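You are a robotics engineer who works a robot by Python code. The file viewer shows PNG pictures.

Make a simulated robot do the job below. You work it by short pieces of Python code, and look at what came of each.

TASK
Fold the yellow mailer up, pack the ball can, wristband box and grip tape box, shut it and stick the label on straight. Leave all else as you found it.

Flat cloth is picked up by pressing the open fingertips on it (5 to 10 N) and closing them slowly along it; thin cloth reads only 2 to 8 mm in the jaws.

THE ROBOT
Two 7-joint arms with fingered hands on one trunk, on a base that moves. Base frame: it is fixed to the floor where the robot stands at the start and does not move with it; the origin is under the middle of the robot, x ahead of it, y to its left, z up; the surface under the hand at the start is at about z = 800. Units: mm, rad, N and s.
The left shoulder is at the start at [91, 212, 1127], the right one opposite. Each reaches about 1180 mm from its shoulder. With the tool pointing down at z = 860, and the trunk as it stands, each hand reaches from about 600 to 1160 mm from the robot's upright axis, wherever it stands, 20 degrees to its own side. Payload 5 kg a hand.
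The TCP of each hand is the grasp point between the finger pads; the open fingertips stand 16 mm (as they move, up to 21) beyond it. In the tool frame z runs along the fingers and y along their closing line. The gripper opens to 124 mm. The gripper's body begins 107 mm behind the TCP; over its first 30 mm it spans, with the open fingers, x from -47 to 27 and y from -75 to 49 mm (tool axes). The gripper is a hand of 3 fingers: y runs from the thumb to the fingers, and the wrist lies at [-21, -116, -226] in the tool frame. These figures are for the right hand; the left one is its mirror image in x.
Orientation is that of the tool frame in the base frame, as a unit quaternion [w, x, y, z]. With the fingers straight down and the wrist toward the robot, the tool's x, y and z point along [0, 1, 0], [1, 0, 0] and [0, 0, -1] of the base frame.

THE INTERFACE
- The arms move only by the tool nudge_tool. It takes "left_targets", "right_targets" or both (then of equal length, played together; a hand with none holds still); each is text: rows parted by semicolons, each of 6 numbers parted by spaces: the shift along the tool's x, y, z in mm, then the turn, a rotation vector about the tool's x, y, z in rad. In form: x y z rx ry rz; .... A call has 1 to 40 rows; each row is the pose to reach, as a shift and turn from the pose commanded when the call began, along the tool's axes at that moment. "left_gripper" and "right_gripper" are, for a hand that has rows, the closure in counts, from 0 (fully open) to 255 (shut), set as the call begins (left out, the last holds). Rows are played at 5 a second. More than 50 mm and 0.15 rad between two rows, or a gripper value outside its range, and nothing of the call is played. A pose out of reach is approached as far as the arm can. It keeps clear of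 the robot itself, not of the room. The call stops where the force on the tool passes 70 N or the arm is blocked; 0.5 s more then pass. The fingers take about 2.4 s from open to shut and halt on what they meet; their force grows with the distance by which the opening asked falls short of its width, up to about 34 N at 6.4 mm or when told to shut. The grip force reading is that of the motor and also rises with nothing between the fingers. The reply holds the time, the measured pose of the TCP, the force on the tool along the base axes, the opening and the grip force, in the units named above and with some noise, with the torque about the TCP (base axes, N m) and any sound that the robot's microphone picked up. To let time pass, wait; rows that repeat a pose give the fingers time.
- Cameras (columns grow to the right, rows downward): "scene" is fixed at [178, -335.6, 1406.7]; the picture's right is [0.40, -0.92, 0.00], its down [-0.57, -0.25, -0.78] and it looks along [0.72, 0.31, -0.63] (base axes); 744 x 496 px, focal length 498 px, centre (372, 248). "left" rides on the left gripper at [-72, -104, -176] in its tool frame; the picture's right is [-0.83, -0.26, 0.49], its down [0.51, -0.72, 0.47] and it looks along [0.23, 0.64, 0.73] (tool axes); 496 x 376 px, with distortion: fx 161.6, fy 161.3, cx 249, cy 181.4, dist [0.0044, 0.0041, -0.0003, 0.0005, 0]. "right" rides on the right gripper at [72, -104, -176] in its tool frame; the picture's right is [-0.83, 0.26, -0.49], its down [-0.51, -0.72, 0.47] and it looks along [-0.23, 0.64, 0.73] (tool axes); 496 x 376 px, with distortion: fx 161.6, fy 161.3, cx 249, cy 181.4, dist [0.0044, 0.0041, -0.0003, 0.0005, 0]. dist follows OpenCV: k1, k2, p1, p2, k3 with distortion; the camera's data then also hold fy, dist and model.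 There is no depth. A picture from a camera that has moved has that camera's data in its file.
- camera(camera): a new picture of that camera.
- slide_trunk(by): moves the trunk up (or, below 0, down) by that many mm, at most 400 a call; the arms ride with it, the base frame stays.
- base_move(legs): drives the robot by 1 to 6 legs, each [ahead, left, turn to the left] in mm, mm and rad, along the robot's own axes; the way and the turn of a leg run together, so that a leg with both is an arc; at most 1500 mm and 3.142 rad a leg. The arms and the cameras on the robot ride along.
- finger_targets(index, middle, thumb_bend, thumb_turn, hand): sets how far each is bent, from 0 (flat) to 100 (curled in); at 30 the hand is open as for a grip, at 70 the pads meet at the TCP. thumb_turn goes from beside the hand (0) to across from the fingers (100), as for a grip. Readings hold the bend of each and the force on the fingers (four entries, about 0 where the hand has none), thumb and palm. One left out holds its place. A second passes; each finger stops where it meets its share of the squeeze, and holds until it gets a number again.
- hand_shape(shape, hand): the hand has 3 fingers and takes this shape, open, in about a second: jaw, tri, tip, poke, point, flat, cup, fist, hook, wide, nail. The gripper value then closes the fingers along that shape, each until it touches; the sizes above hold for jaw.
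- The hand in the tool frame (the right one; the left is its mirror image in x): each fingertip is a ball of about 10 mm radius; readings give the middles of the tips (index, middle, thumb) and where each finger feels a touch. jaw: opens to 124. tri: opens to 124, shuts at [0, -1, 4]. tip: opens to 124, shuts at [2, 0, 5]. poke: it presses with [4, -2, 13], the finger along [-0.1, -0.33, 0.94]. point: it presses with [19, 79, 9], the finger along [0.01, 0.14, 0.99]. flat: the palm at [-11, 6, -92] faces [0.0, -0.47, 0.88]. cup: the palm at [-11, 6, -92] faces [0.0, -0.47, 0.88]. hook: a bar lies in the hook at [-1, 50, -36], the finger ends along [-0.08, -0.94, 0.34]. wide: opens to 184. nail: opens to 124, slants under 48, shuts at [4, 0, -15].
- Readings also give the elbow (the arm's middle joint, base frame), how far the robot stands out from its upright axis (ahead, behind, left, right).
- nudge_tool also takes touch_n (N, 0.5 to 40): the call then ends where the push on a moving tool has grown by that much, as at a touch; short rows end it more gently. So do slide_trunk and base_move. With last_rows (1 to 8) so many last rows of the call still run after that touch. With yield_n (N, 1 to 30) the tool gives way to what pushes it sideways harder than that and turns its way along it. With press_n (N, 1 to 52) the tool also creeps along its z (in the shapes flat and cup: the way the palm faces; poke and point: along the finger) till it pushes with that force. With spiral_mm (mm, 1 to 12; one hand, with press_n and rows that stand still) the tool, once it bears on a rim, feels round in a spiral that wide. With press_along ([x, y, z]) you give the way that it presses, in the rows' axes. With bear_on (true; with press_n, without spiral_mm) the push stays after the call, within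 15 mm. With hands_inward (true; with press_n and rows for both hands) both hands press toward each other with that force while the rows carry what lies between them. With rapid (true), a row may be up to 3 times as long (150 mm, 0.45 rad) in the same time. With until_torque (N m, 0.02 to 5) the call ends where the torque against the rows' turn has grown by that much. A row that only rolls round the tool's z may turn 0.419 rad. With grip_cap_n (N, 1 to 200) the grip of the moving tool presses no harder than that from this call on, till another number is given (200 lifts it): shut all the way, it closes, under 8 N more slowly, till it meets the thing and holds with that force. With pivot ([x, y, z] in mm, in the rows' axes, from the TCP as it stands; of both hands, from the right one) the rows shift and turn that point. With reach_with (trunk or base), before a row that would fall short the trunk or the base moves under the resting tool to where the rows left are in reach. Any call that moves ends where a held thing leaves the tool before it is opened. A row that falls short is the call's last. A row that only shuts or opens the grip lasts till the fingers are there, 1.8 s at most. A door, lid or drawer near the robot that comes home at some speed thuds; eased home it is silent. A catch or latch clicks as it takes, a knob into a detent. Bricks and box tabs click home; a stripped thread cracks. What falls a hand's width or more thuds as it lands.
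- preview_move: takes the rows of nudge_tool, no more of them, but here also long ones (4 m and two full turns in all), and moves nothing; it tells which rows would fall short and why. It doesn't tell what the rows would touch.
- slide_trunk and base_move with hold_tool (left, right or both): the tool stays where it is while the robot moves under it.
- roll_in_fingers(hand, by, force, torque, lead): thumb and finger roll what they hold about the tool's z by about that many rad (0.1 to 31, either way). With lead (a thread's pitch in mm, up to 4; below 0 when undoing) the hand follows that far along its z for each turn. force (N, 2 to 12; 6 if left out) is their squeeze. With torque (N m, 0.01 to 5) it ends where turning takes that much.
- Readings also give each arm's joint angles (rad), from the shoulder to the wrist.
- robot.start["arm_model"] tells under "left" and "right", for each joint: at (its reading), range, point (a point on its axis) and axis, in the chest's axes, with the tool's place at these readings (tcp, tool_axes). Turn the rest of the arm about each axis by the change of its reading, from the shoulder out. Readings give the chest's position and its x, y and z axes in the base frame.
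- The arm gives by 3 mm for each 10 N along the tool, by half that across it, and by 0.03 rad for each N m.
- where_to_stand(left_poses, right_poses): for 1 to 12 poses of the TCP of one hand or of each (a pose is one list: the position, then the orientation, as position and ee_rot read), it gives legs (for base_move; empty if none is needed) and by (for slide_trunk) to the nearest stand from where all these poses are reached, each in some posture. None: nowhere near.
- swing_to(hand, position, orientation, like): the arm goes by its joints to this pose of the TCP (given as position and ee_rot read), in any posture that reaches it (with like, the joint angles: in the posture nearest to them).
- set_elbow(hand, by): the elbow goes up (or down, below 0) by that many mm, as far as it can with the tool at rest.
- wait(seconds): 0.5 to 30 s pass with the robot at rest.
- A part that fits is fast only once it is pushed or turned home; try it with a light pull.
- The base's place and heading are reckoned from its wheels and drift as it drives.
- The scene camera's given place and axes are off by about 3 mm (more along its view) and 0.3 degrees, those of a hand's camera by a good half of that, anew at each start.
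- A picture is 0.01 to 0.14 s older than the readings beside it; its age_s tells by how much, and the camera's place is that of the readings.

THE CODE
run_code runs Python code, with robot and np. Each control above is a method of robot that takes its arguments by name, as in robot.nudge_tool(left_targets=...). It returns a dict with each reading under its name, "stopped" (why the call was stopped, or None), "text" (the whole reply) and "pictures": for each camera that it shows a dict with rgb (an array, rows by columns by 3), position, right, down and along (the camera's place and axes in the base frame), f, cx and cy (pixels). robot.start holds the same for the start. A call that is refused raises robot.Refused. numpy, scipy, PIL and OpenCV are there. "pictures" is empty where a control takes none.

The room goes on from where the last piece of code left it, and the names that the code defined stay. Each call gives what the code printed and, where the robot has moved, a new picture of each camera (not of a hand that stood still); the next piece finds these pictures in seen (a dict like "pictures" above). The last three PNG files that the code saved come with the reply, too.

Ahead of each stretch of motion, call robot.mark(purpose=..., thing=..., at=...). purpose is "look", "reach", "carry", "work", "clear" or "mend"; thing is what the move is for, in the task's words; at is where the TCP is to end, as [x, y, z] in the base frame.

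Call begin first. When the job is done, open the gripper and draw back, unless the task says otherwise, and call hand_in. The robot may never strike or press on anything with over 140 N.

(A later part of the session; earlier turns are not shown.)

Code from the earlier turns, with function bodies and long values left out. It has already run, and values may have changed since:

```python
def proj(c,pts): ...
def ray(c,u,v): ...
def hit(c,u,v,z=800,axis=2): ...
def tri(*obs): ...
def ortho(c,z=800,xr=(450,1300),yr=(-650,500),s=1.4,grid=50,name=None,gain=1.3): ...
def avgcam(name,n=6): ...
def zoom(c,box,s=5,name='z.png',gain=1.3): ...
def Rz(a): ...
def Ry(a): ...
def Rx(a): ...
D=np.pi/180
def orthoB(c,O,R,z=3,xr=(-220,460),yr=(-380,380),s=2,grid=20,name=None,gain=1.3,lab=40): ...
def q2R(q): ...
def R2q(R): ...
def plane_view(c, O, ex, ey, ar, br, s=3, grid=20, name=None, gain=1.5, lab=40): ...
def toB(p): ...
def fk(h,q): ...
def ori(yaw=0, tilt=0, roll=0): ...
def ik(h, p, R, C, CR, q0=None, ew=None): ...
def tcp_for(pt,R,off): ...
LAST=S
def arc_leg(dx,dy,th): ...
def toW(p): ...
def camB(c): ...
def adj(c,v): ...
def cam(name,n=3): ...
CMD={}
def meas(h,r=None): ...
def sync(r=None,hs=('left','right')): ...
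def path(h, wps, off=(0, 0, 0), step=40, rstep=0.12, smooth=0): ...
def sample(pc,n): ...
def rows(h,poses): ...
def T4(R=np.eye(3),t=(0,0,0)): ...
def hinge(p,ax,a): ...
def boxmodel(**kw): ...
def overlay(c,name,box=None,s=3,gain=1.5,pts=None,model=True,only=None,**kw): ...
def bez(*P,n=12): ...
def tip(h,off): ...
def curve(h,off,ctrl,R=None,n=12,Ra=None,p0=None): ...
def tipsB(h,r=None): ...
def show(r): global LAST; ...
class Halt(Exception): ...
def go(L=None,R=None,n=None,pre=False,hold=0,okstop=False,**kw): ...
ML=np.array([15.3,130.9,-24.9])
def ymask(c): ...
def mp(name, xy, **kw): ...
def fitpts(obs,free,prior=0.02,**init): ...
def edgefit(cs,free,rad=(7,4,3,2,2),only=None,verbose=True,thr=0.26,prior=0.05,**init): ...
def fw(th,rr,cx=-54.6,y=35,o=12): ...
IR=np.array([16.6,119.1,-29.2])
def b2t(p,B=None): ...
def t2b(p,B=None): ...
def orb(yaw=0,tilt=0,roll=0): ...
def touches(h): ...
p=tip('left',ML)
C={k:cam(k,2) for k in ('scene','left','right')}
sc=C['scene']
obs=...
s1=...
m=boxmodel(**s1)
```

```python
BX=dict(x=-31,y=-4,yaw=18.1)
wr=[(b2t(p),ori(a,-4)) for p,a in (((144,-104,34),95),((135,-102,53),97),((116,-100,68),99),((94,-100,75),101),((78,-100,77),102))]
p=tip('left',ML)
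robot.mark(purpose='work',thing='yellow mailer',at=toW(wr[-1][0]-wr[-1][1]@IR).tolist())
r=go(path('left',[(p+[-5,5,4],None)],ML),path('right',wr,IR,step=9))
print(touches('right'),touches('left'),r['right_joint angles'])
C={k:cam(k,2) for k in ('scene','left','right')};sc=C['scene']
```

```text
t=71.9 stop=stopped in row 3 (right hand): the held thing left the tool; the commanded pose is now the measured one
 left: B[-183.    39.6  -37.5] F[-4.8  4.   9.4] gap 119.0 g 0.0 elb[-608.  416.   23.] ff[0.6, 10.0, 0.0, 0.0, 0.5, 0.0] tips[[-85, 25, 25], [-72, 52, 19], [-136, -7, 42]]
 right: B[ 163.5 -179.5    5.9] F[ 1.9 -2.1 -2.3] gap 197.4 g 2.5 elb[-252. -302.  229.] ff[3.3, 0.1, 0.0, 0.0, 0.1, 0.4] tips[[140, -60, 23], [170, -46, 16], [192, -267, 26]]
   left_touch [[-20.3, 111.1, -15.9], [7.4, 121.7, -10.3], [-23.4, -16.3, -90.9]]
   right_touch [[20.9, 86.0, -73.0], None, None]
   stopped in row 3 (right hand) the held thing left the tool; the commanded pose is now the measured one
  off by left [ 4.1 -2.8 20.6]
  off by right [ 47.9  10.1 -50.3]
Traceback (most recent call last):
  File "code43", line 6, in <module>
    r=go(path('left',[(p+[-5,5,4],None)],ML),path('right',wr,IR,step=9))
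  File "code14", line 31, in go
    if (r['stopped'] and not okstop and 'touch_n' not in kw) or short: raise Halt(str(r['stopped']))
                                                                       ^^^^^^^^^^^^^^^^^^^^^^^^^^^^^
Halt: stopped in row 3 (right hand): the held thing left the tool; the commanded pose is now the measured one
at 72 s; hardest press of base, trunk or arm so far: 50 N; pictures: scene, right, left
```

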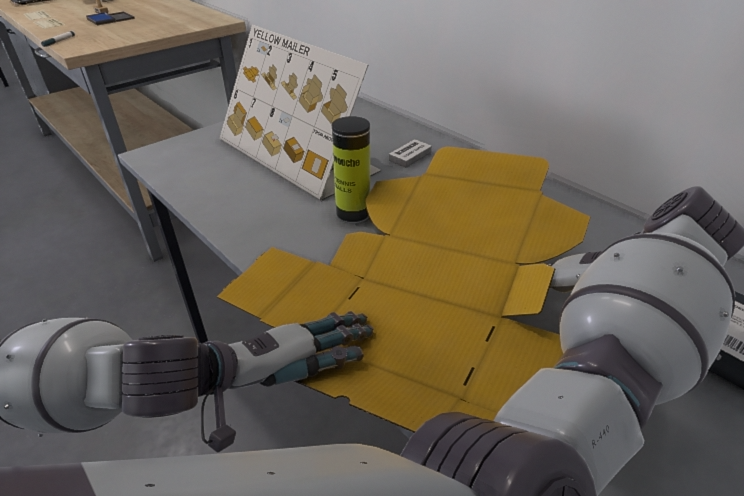

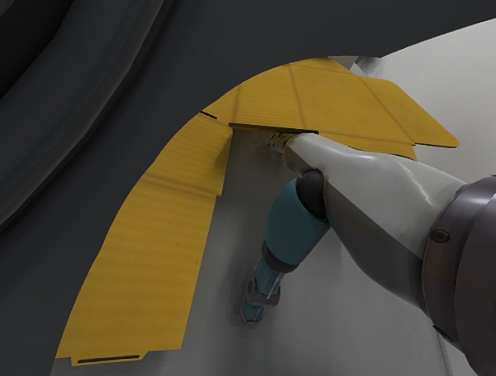

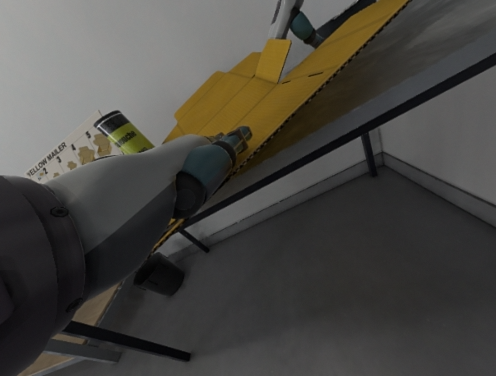

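```python
print(LAST['left_fingertips'],LAST['left_bend'])
p=tip('left',ML)
r=go(path('left',[(p+[1,-2,-24],None)],ML,step=8))
r=go(R=path('right',wr,IR,step=9))
print(touches('right'),touches('left'),r['right_joint angles'])
C={k:cam(k,2) for k in ('scene','left','right')};sc=C['scene']
```

```text
[[-19.6, 112.8, -24.8], [6.8, 123.8, -15.9], [-50.7, 69.1, -58.3]] [4.0, 4.0, 32.0, 0.0]
t=74.3 stop=None
 left: B[-182.9   37.9  -57.3] F[-3.1  1.3 17.6] gap 0.1 g 0.0 elb[-615.  419.   23.] ff[8.2, 8.1, 0.0, 0.0, 1.1, 0.0] tips[[-80, 25, 20], [-67, 59, 20], [-135, -5, 23]]
 right: B[ 162.1 -178.6    5.9] F[ 2.6 -1.2 -4.1] gap 197.4 g 2.3 elb[-251. -301.  227.] ff[4.6, 0.1, 0.0, 0.0, 0.0, 0.4] tips[[139, -61, 21], [168, -45, 15], [191, -266, 26]]
   left_touch [[-16.1, 121.2, -28.8], [17.3, 135.2, -25.1], [-27.2, 11.1, -82.3]]
   right_touch [[22.4, 86.3, -70.4], None, None]
  off by left [-0.9  0.3  4.2]
t=77.0 stop=None
 left: B[-180.8   37.1  -54.3] F[-0.6  0.6 24.9] gap 119.3 g 0.1 elb[-611.  423.   25.] ff[9.7, 13.4, 0.0, 0.1, 1.4, 0.1] tips[[-82, 24, 16], [-69, 57, 14], [-135, -5, 26]]
 right: B[ 114.8 -191.6   54.1] F[ 4.4 -3.2 -4.4] gap 196.6 g 6.4 elb[-278. -339.  209.] ff[12.5, 0.1, 0.0, 0.1, 0.0, 0.1] tips[[79, -78, 74], [104, -59, 70], [155, -276, 71]]
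   left_touch [[-17.2, 114.4, -23.2], [15.2, 127.8, -16.8], [-33.4, 2.5, -79.2]]
   right_touch [[22.1, 92.6, -51.6], None, None]
  off by right [-0.7 -2.  -2.1]
[[74.0, -102.0, 99.0], None, None] [[-83.0, 23.0, 10.0], [-68.0, 56.0, 8.0], [-207.0, 5.0, 21.0]] [1.281, 0.401, -0.449, 1.096, 1.206, -1.782, -1.459]
at 77 s; hardest press of base, trunk or arm so far: 50 N; pictures: scene, right, left
```

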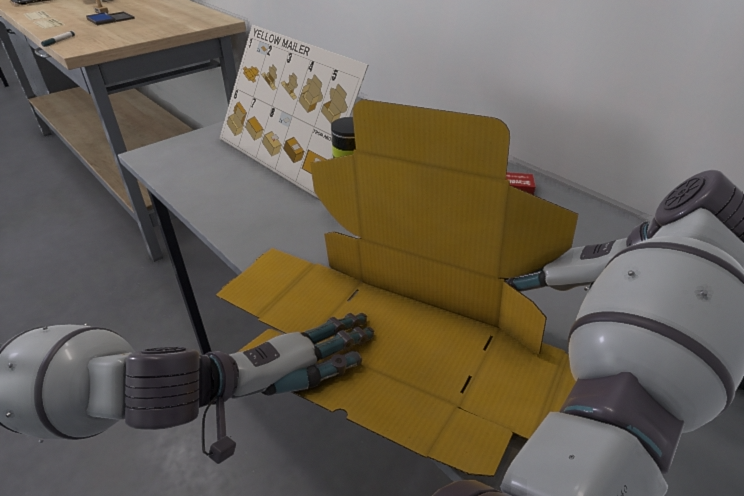

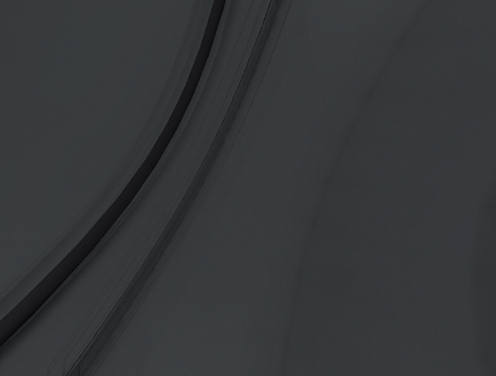

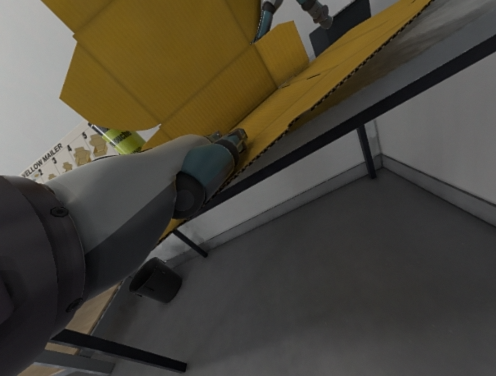

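```python
obs=[(sc,'iL',(76,330),(273,248)),(sc,'iL',(-76,330),(217,295)),(sc,'dR',(301,-207),(578,214)),(sc,'dR',(246,-207),(572,250)),(sc,'tuck',(411,-106),(507,121)),(sc,'dL',(301,207),(313,163)),(sc,'slotR1',(43,-122.5),(488,343)),(sc,'slotR-1',(-43,-122.5),(466,385)),(sc,'slotL1',(43,122.5),(353,294)),(sc,'eBR',(85,-203),(539,357)),(sc,'eBR',(162,-203),(546,318)),(sc,'back',(81,-126),(498,327)),(sc,'eBL',(162,203),(324,235))]
s1=fitpts(obs,['x','y','z','yaw','pitch','roll','back','lid','eBR','sL'],prior=0.1,**{**s1,'back':85})
s1=edgefit([sc,C['left']],['x','y','z','yaw','pitch','roll','front','back','lid','tuck','sL','sR','eBR','eBL','dL'],prior=0.15,**s1)
overlay(sc,'a.png',(200,70,744,496),2.6,**s1);zoom(sc,(460,230,620,370),8,'b.png',1.7);zoom(C['left'],(200,0,350,130),8,'c.png',2)
m=boxmodel(**s1);print('ear',m['eBR'].round(),'base',m['base'].round(),'back',m['back'].round(),m['dR'].round())
```

```text
{'x': -40.5, 'y': -10.1, 'z': 12.2, 'yaw': 16.8, 'pitch': -0.5, 'roll': -5.2, 'back': 88.5, 'lid': -3.2, 'eBR': 26.2, 'sL': 5.3} res [0.1, 0.3, 2.6, 3.8, 1.0, 2.9, 1.0, 0.8, 2.1, 1.1, 1.5, 1.9, 1.1]
{'x': -42.1, 'y': -11.8, 'z': 12.8, 'yaw': 17.2, 'pitch': -0.3, 'roll': -5.1, 'front': 20.0, 'back': 89.4, 'lid': -3.5, 'tuck': 8.0, 'sL': 6.1, 'sR': -3.6, 'eBR': 25.4, 'eBL': -6.1, 'dL': -3.0} n [107, 49] med 0.32
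ear [[  72. -107.   29.]
 [  61. -183.   37.]
 [  60. -177.  113.]
 [  63. -151.  123.]
 [  70.  -99.  123.]] base [[ -82. -157.   26.]
 [-157.   85.    3.]
 [  -2.  133.    4.]
 [  73. -109.   27.]] back [[  72. -108.   26.]
 [  -2.  132.    4.]
 [  -4.  141.  103.]
 [  70.  -99.  125.]] [[  68.  -91.  125.]
 [  75. -115.  133.]
 [  83. -136.  149.]
 [  90. -154.  170.]
 [  96. -169.  198.]
 [  99. -164.  252.]
 [  73.  -76.  274.]]
at 77 s; hardest press of base, trunk or arm so far: 50 N; pictures: a.png, b.png, c.png
```

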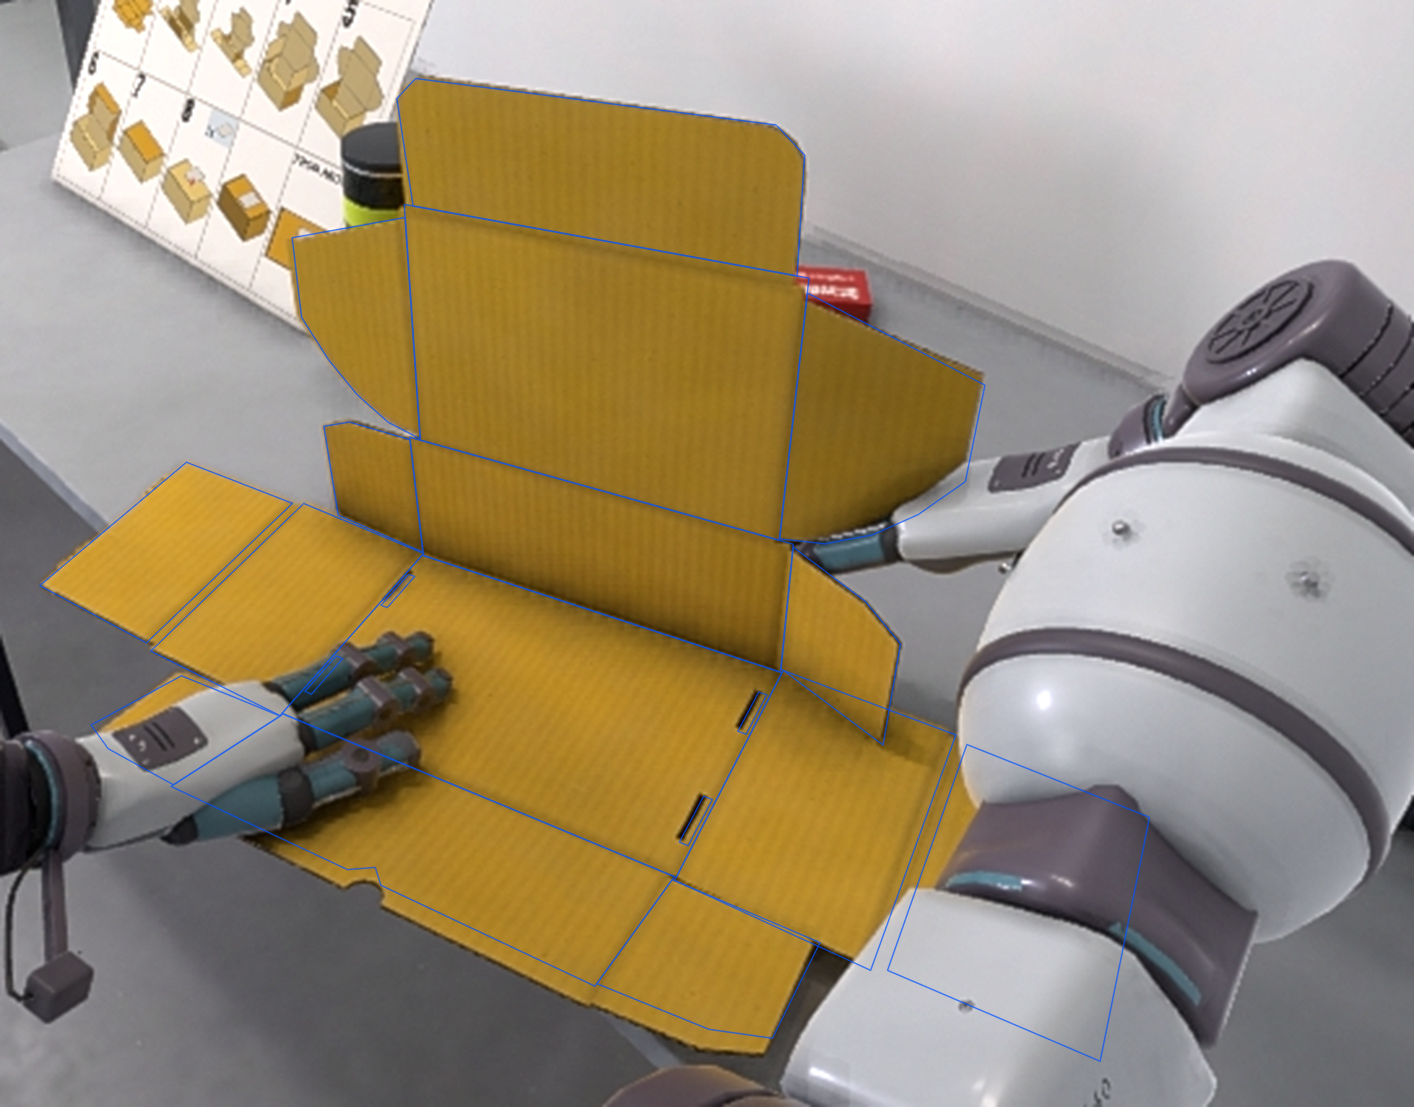

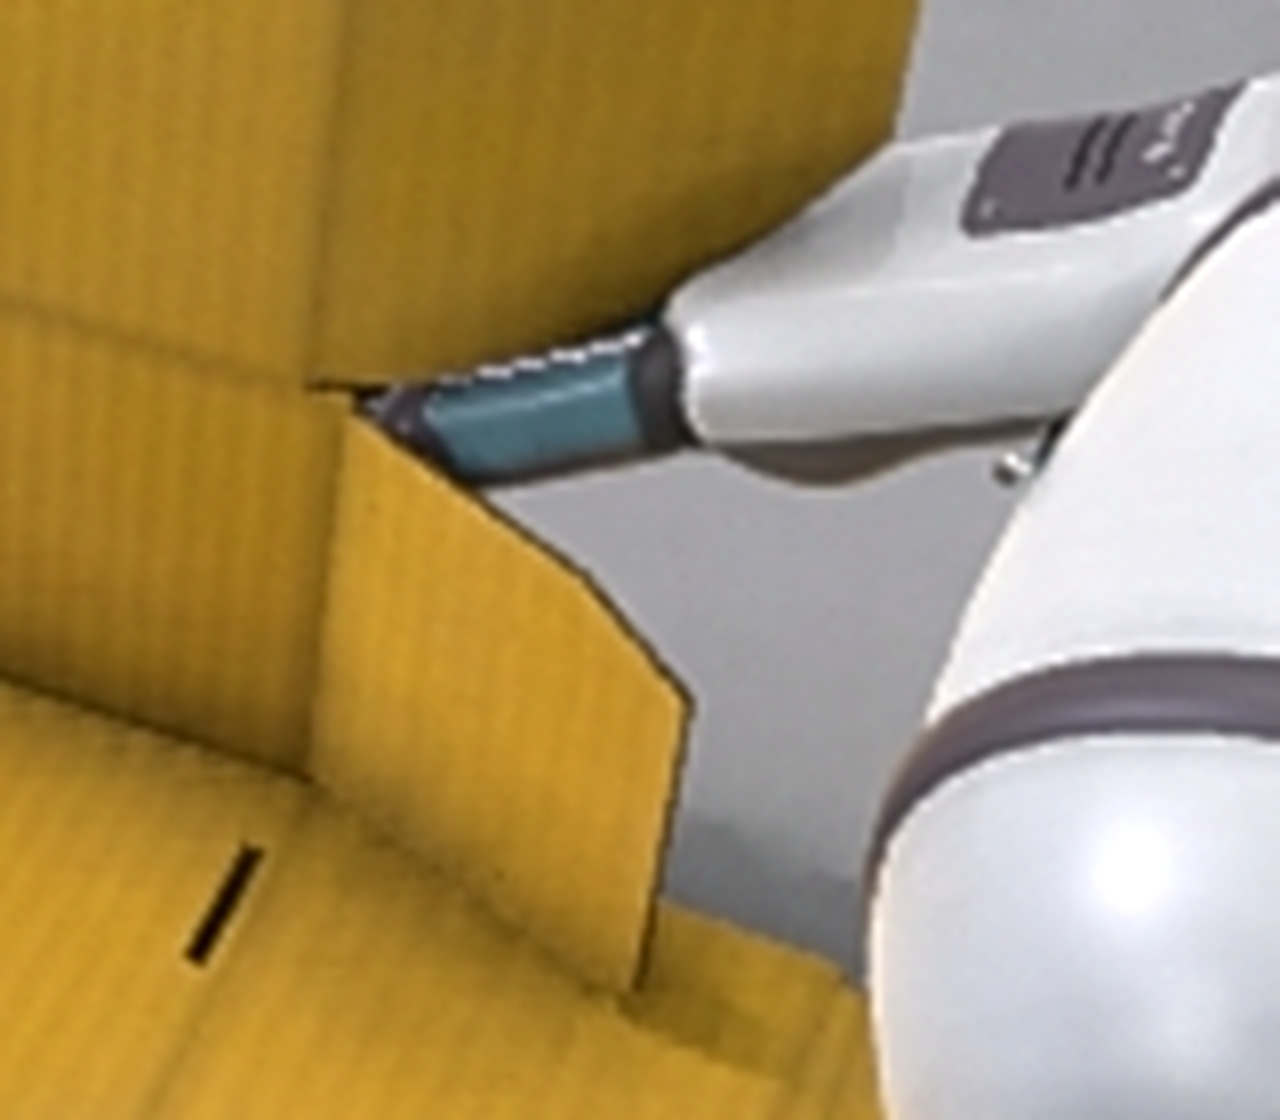

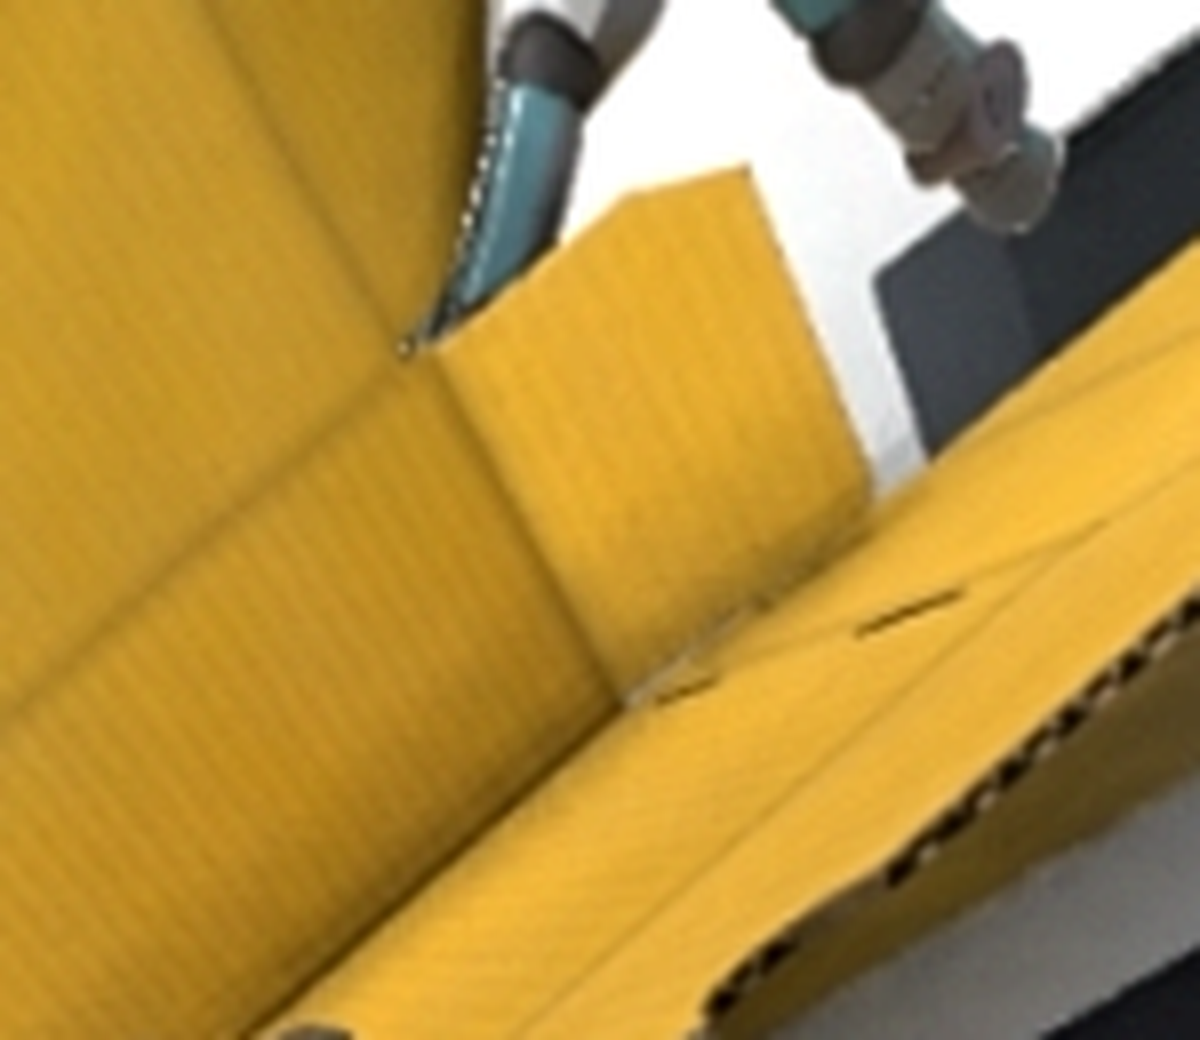

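```python
BX=dict(x=-42,y=-12,yaw=17.2);print(t2b(tip('right',IR)))
wr=[(b2t(p),ori(a,-4)) for p,a in (((94,-100,52),102),((75,-100,55),102),((55,-100,55),102))]
robot.mark(purpose='work',thing='yellow mailer',at=toW(wr[-1][0]-wr[-1][1]@IR).tolist())
r=go(R=path('right',wr,IR,step=8))
print(touches('right'),touches('left'),r['right_joint angles'])
C={k:cam(k,2) for k in ('scene','left')};sc=C['scene']
for a in (105,112,120):
    s2=edgefit([sc,C['left']],['x','y','yaw','back','lid'],only=['lid','tuck','dL','dR','iL','sL','eBL'],prior=0.1,**{**s1,'back':a,'z':0,'roll':0,'pitch':0,'sL':0,'sR':0,'tuck':0})
```

```text
[ 92.43483545 -94.37305415  77.        ]
t=79.3 stop=None
 left: B[-184.1   36.9  -57. ] F[-7.3  1.  18.3] gap 119.3 g 0.0 elb[-612.  419.   25.] ff[2.2, 14.6, 0.1, 0.1, 1.3, 0.1] tips[[-84, 25, 13], [-71, 55, 11], [-138, -5, 23]]
 right: B[  82.1 -207.9   35.2] F[ 8.3 -6.  -0.8] gap 196.3 g 7.0 elb[-308. -364.  188.] ff[13.5, 0.0, 0.1, 0.0, 0.1, 0.0] tips[[52, -93, 57], [73, -76, 52], [121, -293, 51]]
   left_touch [[-14.6, 116.1, -22.3], [13.7, 127.5, -16.4], [-26.4, -9.7, -84.6]]
   right_touch [[16.2, 115.5, -27.0], None, None]
[[44.0, -96.0, 56.0], None, None] [[-83.0, 26.0, 6.0], [-71.0, 54.0, 4.0], [-223.0, 11.0, 19.0]] [1.19, 0.449, -0.415, 1.199, 1.23, -1.777, -1.438]
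{'x': -47.6, 'y': -5.7, 'yaw': 13.9, 'back': 103.5, 'lid': -3.0} n [65, 10] med 0.52
{'x': -47.7, 'y': -6.9, 'yaw': 13.7, 'back': 108.1, 'lid': 1.9} n [40, 7] med 0.48
{'x': -52.6, 'y': -8.5, 'yaw': 12.7, 'back': 106.6, 'lid': 16.6} n [61, 8] med 0.37
at 79 s; hardest press of base, trunk or arm so far: 50 N; pictures: scene, right, left
```

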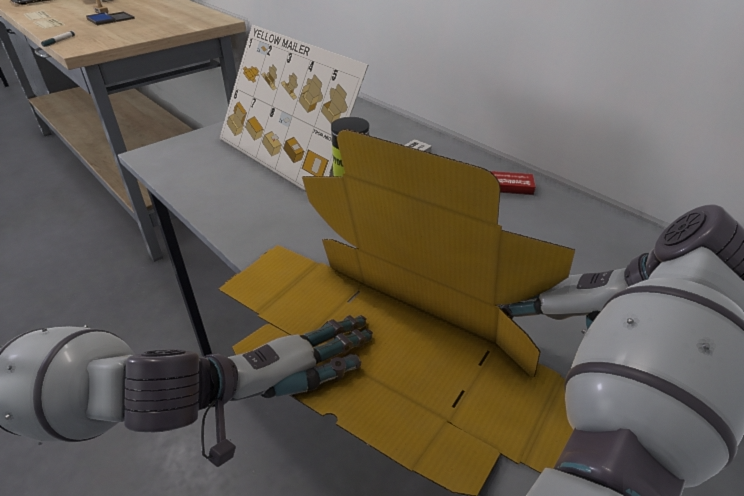

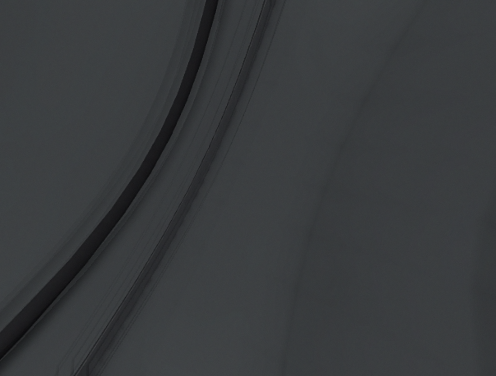

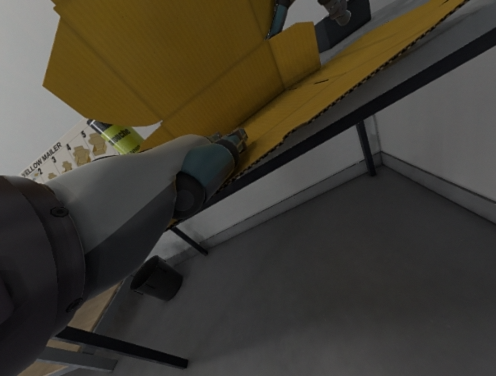

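```python
obs=[(sc,'iL',(76,330),(275,245)),(sc,'iL',(-76,330),(219,287)),(sc,'dR',(301,-207),(574,250)),(sc,'dR',(246,-207),(568,282)),(sc,'tuck',(411,-106),(496,174)),(sc,'dL',(301,207),(303,177)),(sc,'slotR1',(43,-122.5),(484,358)),(sc,'slotR-1',(-43,-122.5),(457,399)),(sc,'slotL1',(43,122.5),(352,296)),(sc,'eBR',(85,-203),(533,377)),(sc,'eBR',(162,-203),(539,348)),(sc,'back',(81,-126),(495,342)),(sc,'eBL',(162,203),(322,241)),(sc,'eFR',(-85,-203),(500,452))]
s1=fitpts(obs,['x','y','z','yaw','pitch','roll','back','lid','eBR','sL','front'],prior=0.1,**{**s1,'back':105})
s1=edgefit([sc,C['left']],['x','y','z','yaw','pitch','roll','front','back','lid','tuck','sL','sR','eBR','eBL','dL','dR'],prior=0.15,**s1)
overlay(sc,'a.png',(200,100,744,496),2.6,**s1);zoom(sc,(440,270,600,410),8,'b.png',1.7);overlay(C['left'],'c.png',(30,0,430,250),3.5,gain=2,**s1)
m=boxmodel(**s1);print('ear',m['eBR'].round(),'base',m['base'].round(),'back',m['back'].round())
```

```text
{'x': -49.4, 'y': -10.7, 'z': 0.5, 'yaw': 14.4, 'pitch': -0.3, 'roll': -1.5, 'back': 99.2, 'lid': -1.7, 'eBR': 24.4, 'sL': 4.5, 'front': 15.6} res [0.9, 3.2, 14.2, 12.4, 2.6, 3.6, 0.1, 2.1, 2.9, 0.3, 0.1, 0.9, 3.6, 2.4]
{'x': -49.3, 'y': -11.4, 'z': 0.9, 'yaw': 13.5, 'pitch': 0.1, 'roll': -0.9, 'front': 11.6, 'back': 101.7, 'lid': -0.0, 'tuck': -1.8, 'sL': 2.2, 'sR': -1.9, 'eBR': 22.1, 'eBL': -2.0, 'dL': -2.7, 'dR': -27.5} n [126, 67] med 0.3
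ear [[  58. -115.    8.]
 [  47. -191.    4.]
 [  32. -194.   79.]
 [  33. -169.   93.]
 [  40. -118.  100.]] base [[ -98. -154.    5.]
 [-158.   93.    1.]
 [  -0.  131.    1.]
 [  59. -116.    5.]] back [[  59. -115.    5.]
 [   0.  130.    1.]
 [ -20.  127.   98.]
 [  39. -118.  102.]]
at 79 s; hardest press of base, trunk or arm so far: 50 N; pictures: a.png, b.png, c.png
```

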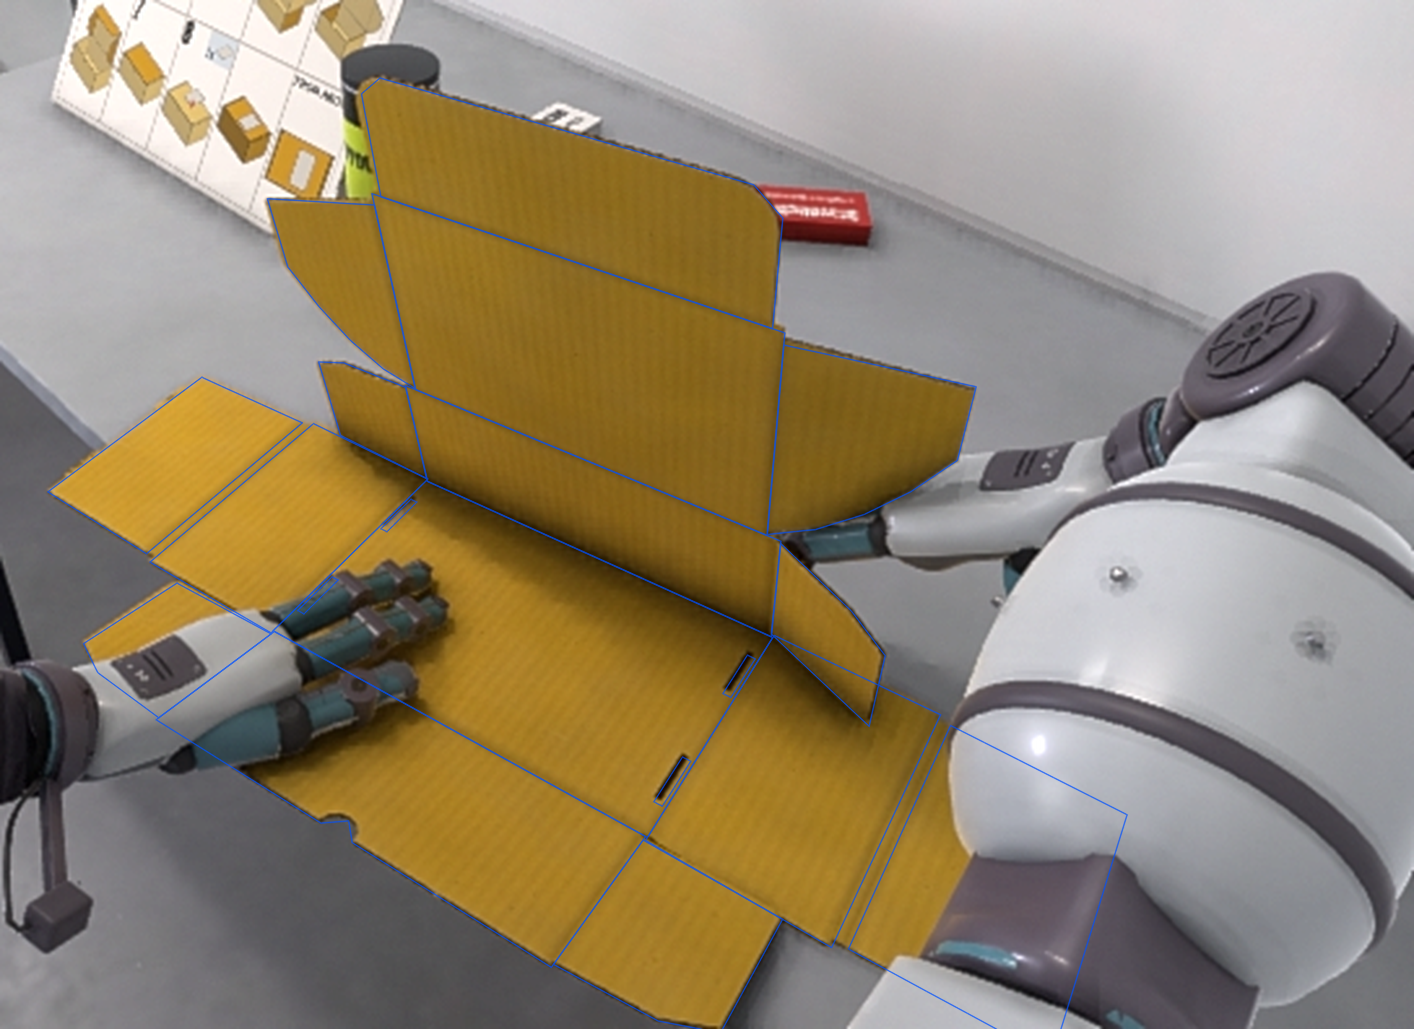

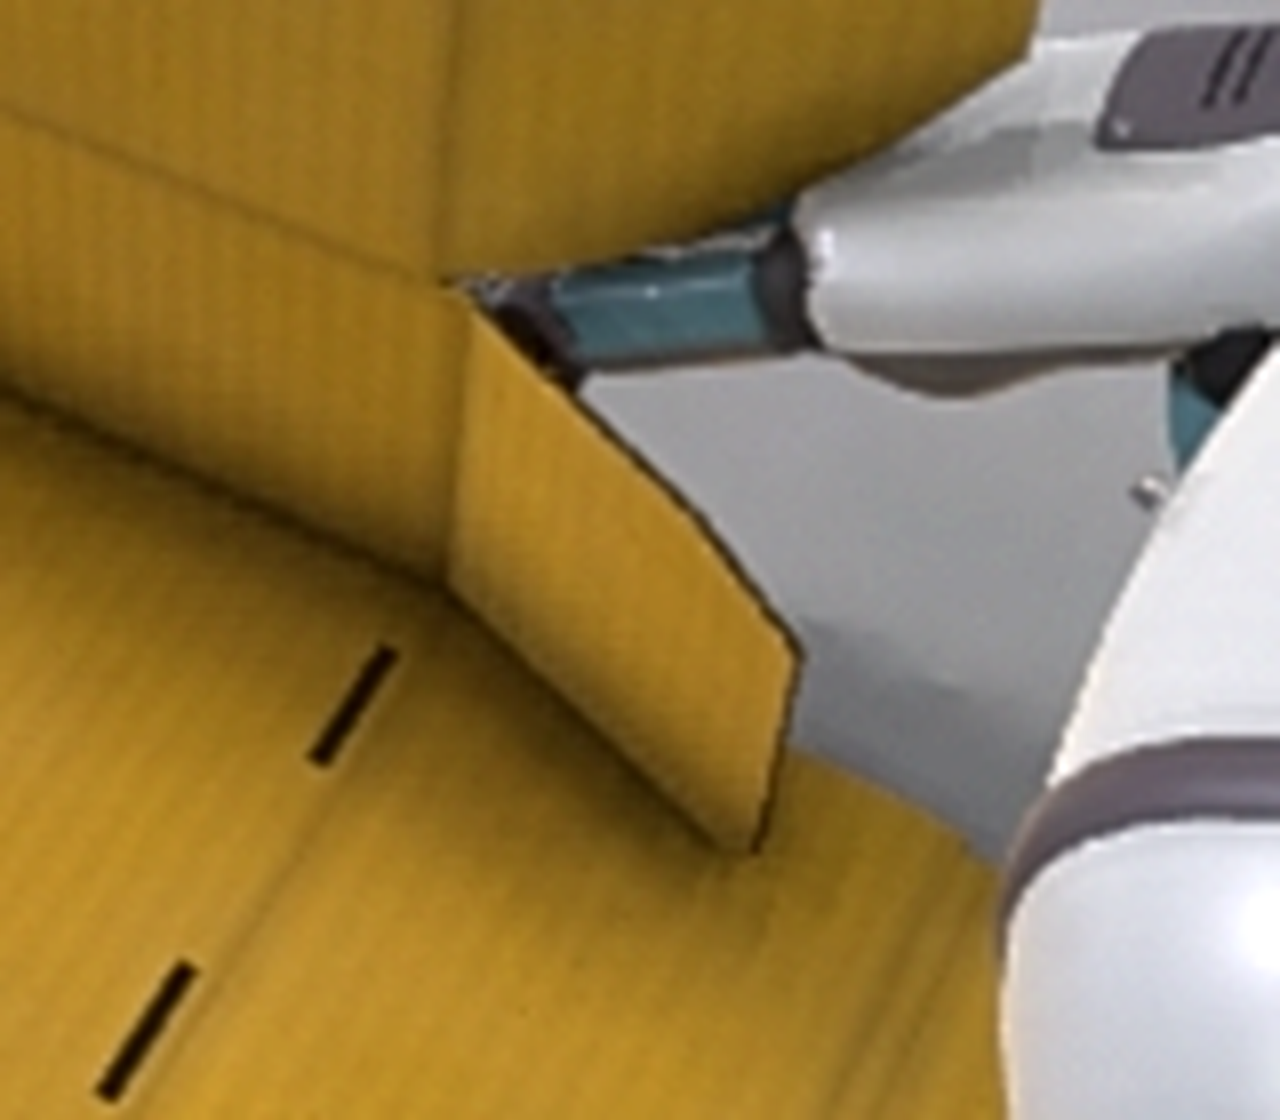

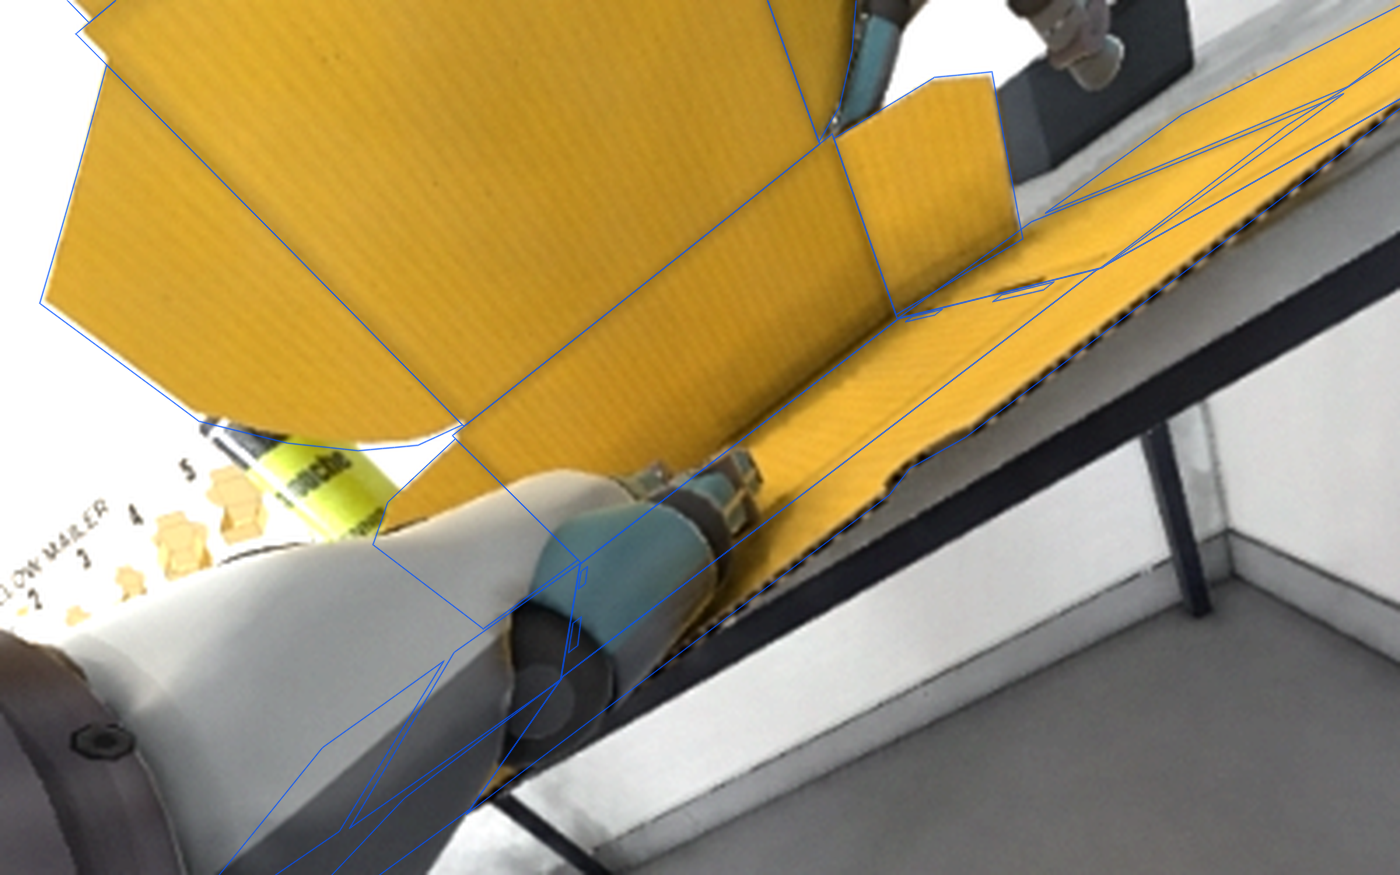

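```python
BX=dict(x=-49.3,y=-11.4,yaw=13.5);print(t2b(tip('right',IR)))
wr=[(b2t(p),ori(a,t)) for p,a,t in (((72,-108,48),104,2),((62,-108,49),105,2))]
p=tip('left',ML)
robot.mark(purpose='work',thing='yellow mailer',at=toW(wr[-1][0]-wr[-1][1]@IR).tolist())
r=go(path('left',[(p+[0,0,-5],None)],ML),path('right',wr,IR,step=8))
print(touches('right'),touches('left'),r['right_joint angles'])
def refit(s,free,cams=('scene','left'),**kw):
    global C,sc
    C={k:cam(k,2) for k in set(cams)|{'scene'}};sc=C['scene']
    return edgefit([C[k] for k in cams],free,prior=0.12,**{**s,**kw})
s1=refit(s1,['x','y','z','yaw','roll','back','lid','eBR','dR'],dR=-10,back=108)
overlay(sc,'a.png',(200,100,744,496),2.6,**s1)
```

```text
[ 68.29682303 -98.52985798  55.        ]
t=80.6 stop=None
 left: B[-186.    36.7  -60. ] F[-8.9 -0.4 19.1] gap 0.0 g 0.1 elb[-617.  421.   25.] ff[2.3, 16.0, 0.0, 0.1, 1.3, 0.0] tips[[-85, 22, 12], [-73, 54, 12], [-140, -6, 20]]
 right: B[  83.1 -211.1   17.5] F[ 6.6 -1.2  2.6] gap 198.3 g 3.6 elb[-304. -357.  186.] ff[7.1, 0.0, 0.0, 0.0, 0.0, 0.0] tips[[45, -99, 54], [68, -82, 49], [127, -295, 23]]
   left_touch [[-17.0, 117.4, -23.6], [14.0, 129.5, -19.2], [-30.1, -0.4, -81.1]]
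   right_touch [[17.9, 118.0, -29.8], None, None]
  off by left [-4.1 -0.9  6.5]
[[38.0, -102.0, 54.0], None, None] [[-85.0, 22.0, 5.0], [-72.0, 53.0, 5.0], [-215.0, 8.0, 16.0]] [1.201, 0.433, -0.393, 1.084, 1.299, -1.796, -1.555]
{'x': -54.4, 'y': -16.0, 'z': 1.4, 'yaw': 10.3, 'roll': -0.7, 'back': 105.8, 'lid': 3.9, 'eBR': 18.7, 'dR': -19.9} n [73, 36] med 0.48
at 81 s; hardest press of base, trunk or arm so far: 50 N; pictures: scene, right, left, a.png
```

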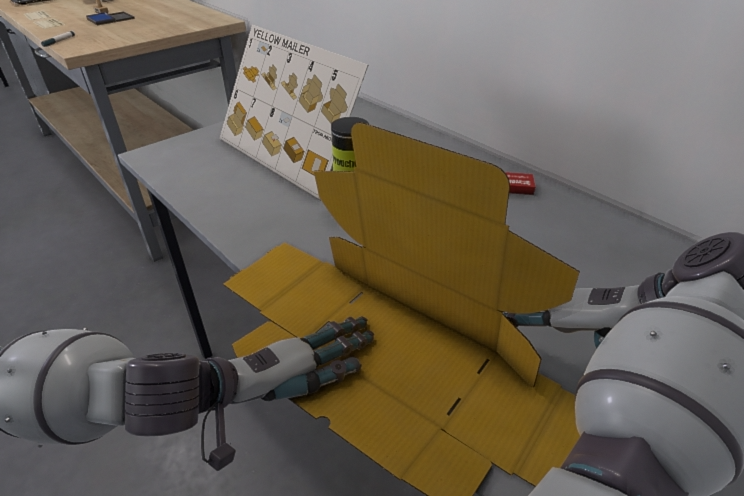

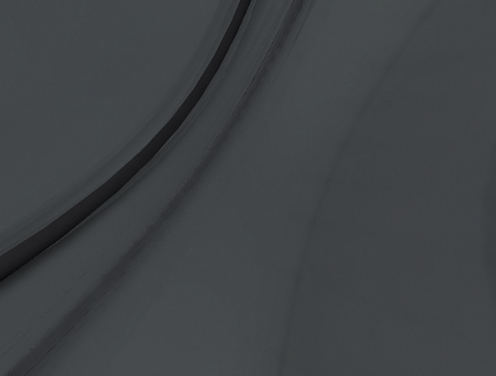

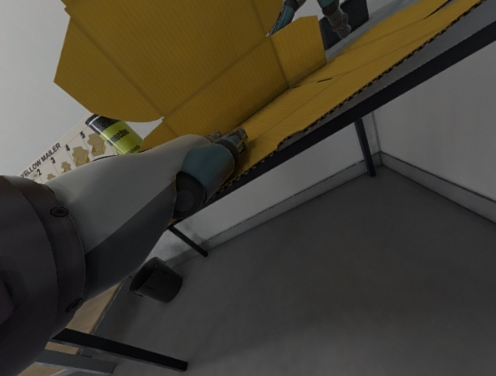

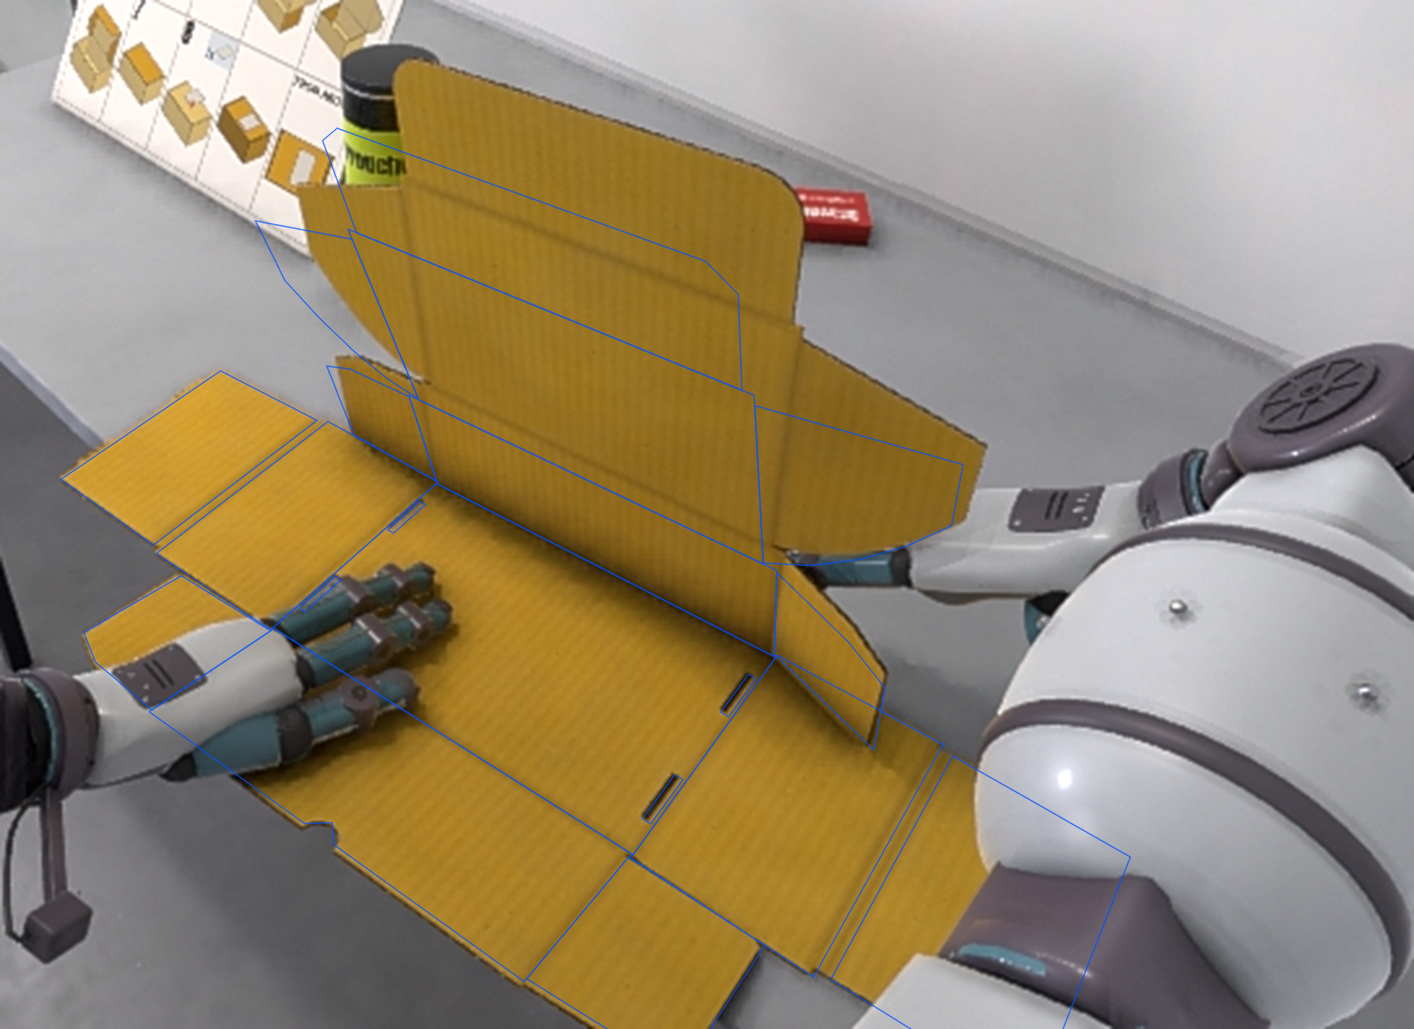

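```python
BX=dict(x=-54.4,y=-16,yaw=10.3);print(t2b(tip('right',IR)))
def bw(th,rr=132,y=-92,o=12): 
    t=th*D;return (81+rr*np.cos(t)+o*np.sin(t),y,1+rr*np.sin(t)-o*np.cos(t))
wr=[(b2t(p),ori(a,t)) for p,a,t in (((80,-99,62),112,2),((79,-96,95),114,2),((70,-92,128),114,2),(bw(112),110,2),(bw(122),106,2),(bw(130),102,2))]
go(R=path('right',wr,IR,step=11),pre=True)
robot.mark(purpose='work',thing='yellow mailer',at=toW(wr[-1][0]-wr[-1][1]@IR).tolist())
r=go(R=path('right',wr,IR,step=11))
print(touches('right'),touches('left'),r['right_joint angles'])
```

```text
[  73.7723538  -100.75668934   49.        ]
17 every row is in reach
t=85.2 stop=None
 left: B[-183.9   36.2  -61.2] F[-4.9 -2.6 20.9] gap 0.0 g 0.0 elb[-611.  420.   24.] ff[2.7, 17.1, 0.0, 0.1, 0.9, 0.1] tips[[-85, 22, 10], [-71, 54, 9], [-139, -7, 19]]
 right: B[   6.4 -217.6   75.8] F[1.  0.1 2.5] gap 199.8 g 0.4 elb[-363. -450.  204.] ff[1.4, 0.1, 0.0, 0.0, 0.1, 0.0] tips[[-34, -105, 113], [-6, -88, 106], [48, -302, 82]]
   left_touch [[-15.9, 115.5, -22.7], [15.6, 128.8, -17.9], [-26.5, -10.3, -86.5]]
   right_touch [[21.9, 120.0, -25.7], None, None]
[[-41.0, -106.0, 107.0], None, None] [[-85.0, 22.0, 2.0], [-71.0, 54.0, 2.0], [-225.0, 10.0, 16.0]] [1.129, 0.667, -0.52, 1.452, 1.553, -1.703, -1.319]
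at 85 s; hardest press of base, trunk or arm so far: 50 N; pictures: scene, right
```

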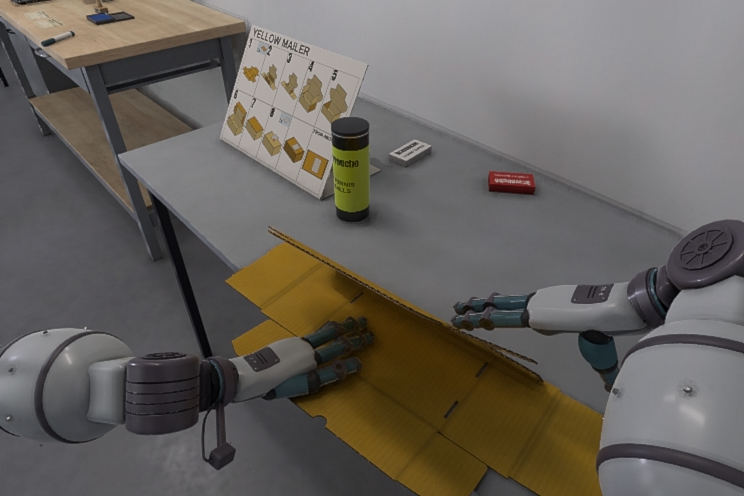

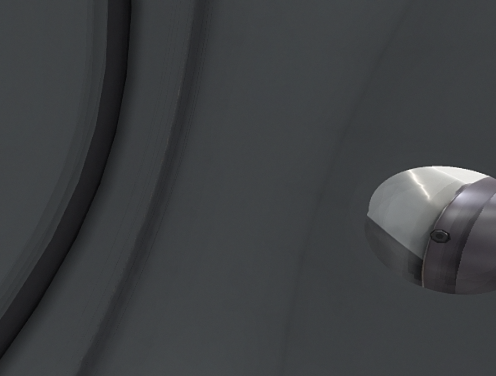

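```python
print(LAST['stands out'],toB([*LAST['robot x, y, heading'][:2],0]))
s1=refit(s1,['x','y','yaw','back','lid','dR','eBR'],back=130,lid=3,z=0,roll=0,pitch=0,sL=0,sR=0,eBR=5,dR=-5,dL=0,tuck=0,eBL=0)
wr=[(b2t(p),ori(a,t)) for p,a,t in ((bw(140,128),94,1),(bw(149,124),88,0),(bw(157,120),84,-1))]
robot.mark(purpose='work',thing='yellow mailer',at=toW(wr[-1][0]-wr[-1][1]@IR).tolist())
r=go(R=path('right',wr,IR,step=9))
print(touches('right'),touches('left'),r['stands out'])
s2=refit(s1,['x','y','yaw','back','lid','dR'],back=156,lid=0);overlay(sc,'a.png',(150,150,744,496),2.4,**s2)
```

```text
[811.0, 260.0, 464.0, 586.0] [-703.2517569    49.32750161 -800.        ]
{'x': -47.7, 'y': -12.1, 'yaw': 8.5, 'back': 129.4, 'lid': 2.8, 'dR': -0.6, 'eBR': 2.6} n [191, 39] med 0.49
t=87.7 stop=None
 left: B[-184.3   36.3  -61.5] F[-3.9 -0.9 20.3] gap 0.0 g 0.1 elb[-611.  420.   24.] ff[1.5, 18.2, 0.1, 0.0, 0.7, 0.0] tips[[-84, 22, 11], [-71, 54, 8], [-139, -7, 19]]
 right: B[ -58.3 -231.2   36. ] F[ 2.3 -3.6 11. ] gap 205.1 g 5.5 elb[-460. -495.  176.] ff[10.7, 0.9, 0.1, 0.0, 0.0, 0.1] tips[[-58, -108, 77], [-29, -103, 66], [-45, -324, 44]]
   left_touch [[-16.1, 115.8, -21.9], [15.3, 128.5, -17.8], [-29.0, -6.4, -83.5]]
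   right_touch [[16.3, 123.1, -30.8], [-9.9, 130.3, -18.4], None]
  off by right [0.1 0.5 4.2]
[[-61.0, -108.0, 72.0], [-34.0, -104.0, 59.0], None] [[-84.0, 22.0, 1.0], [-71.0, 54.0, 1.0], [-220.0, 8.0, 15.0]] [708.0, 260.0, 463.0, 636.0]
{'x': -56.7, 'y': -9.6, 'yaw': 8.6, 'back': 149.0, 'lid': 5.6, 'dR': 733.4} n [79, 38] med 0.29
at 88 s; hardest press of base, trunk or arm so far: 50 N; pictures: scene, right, a.png
```

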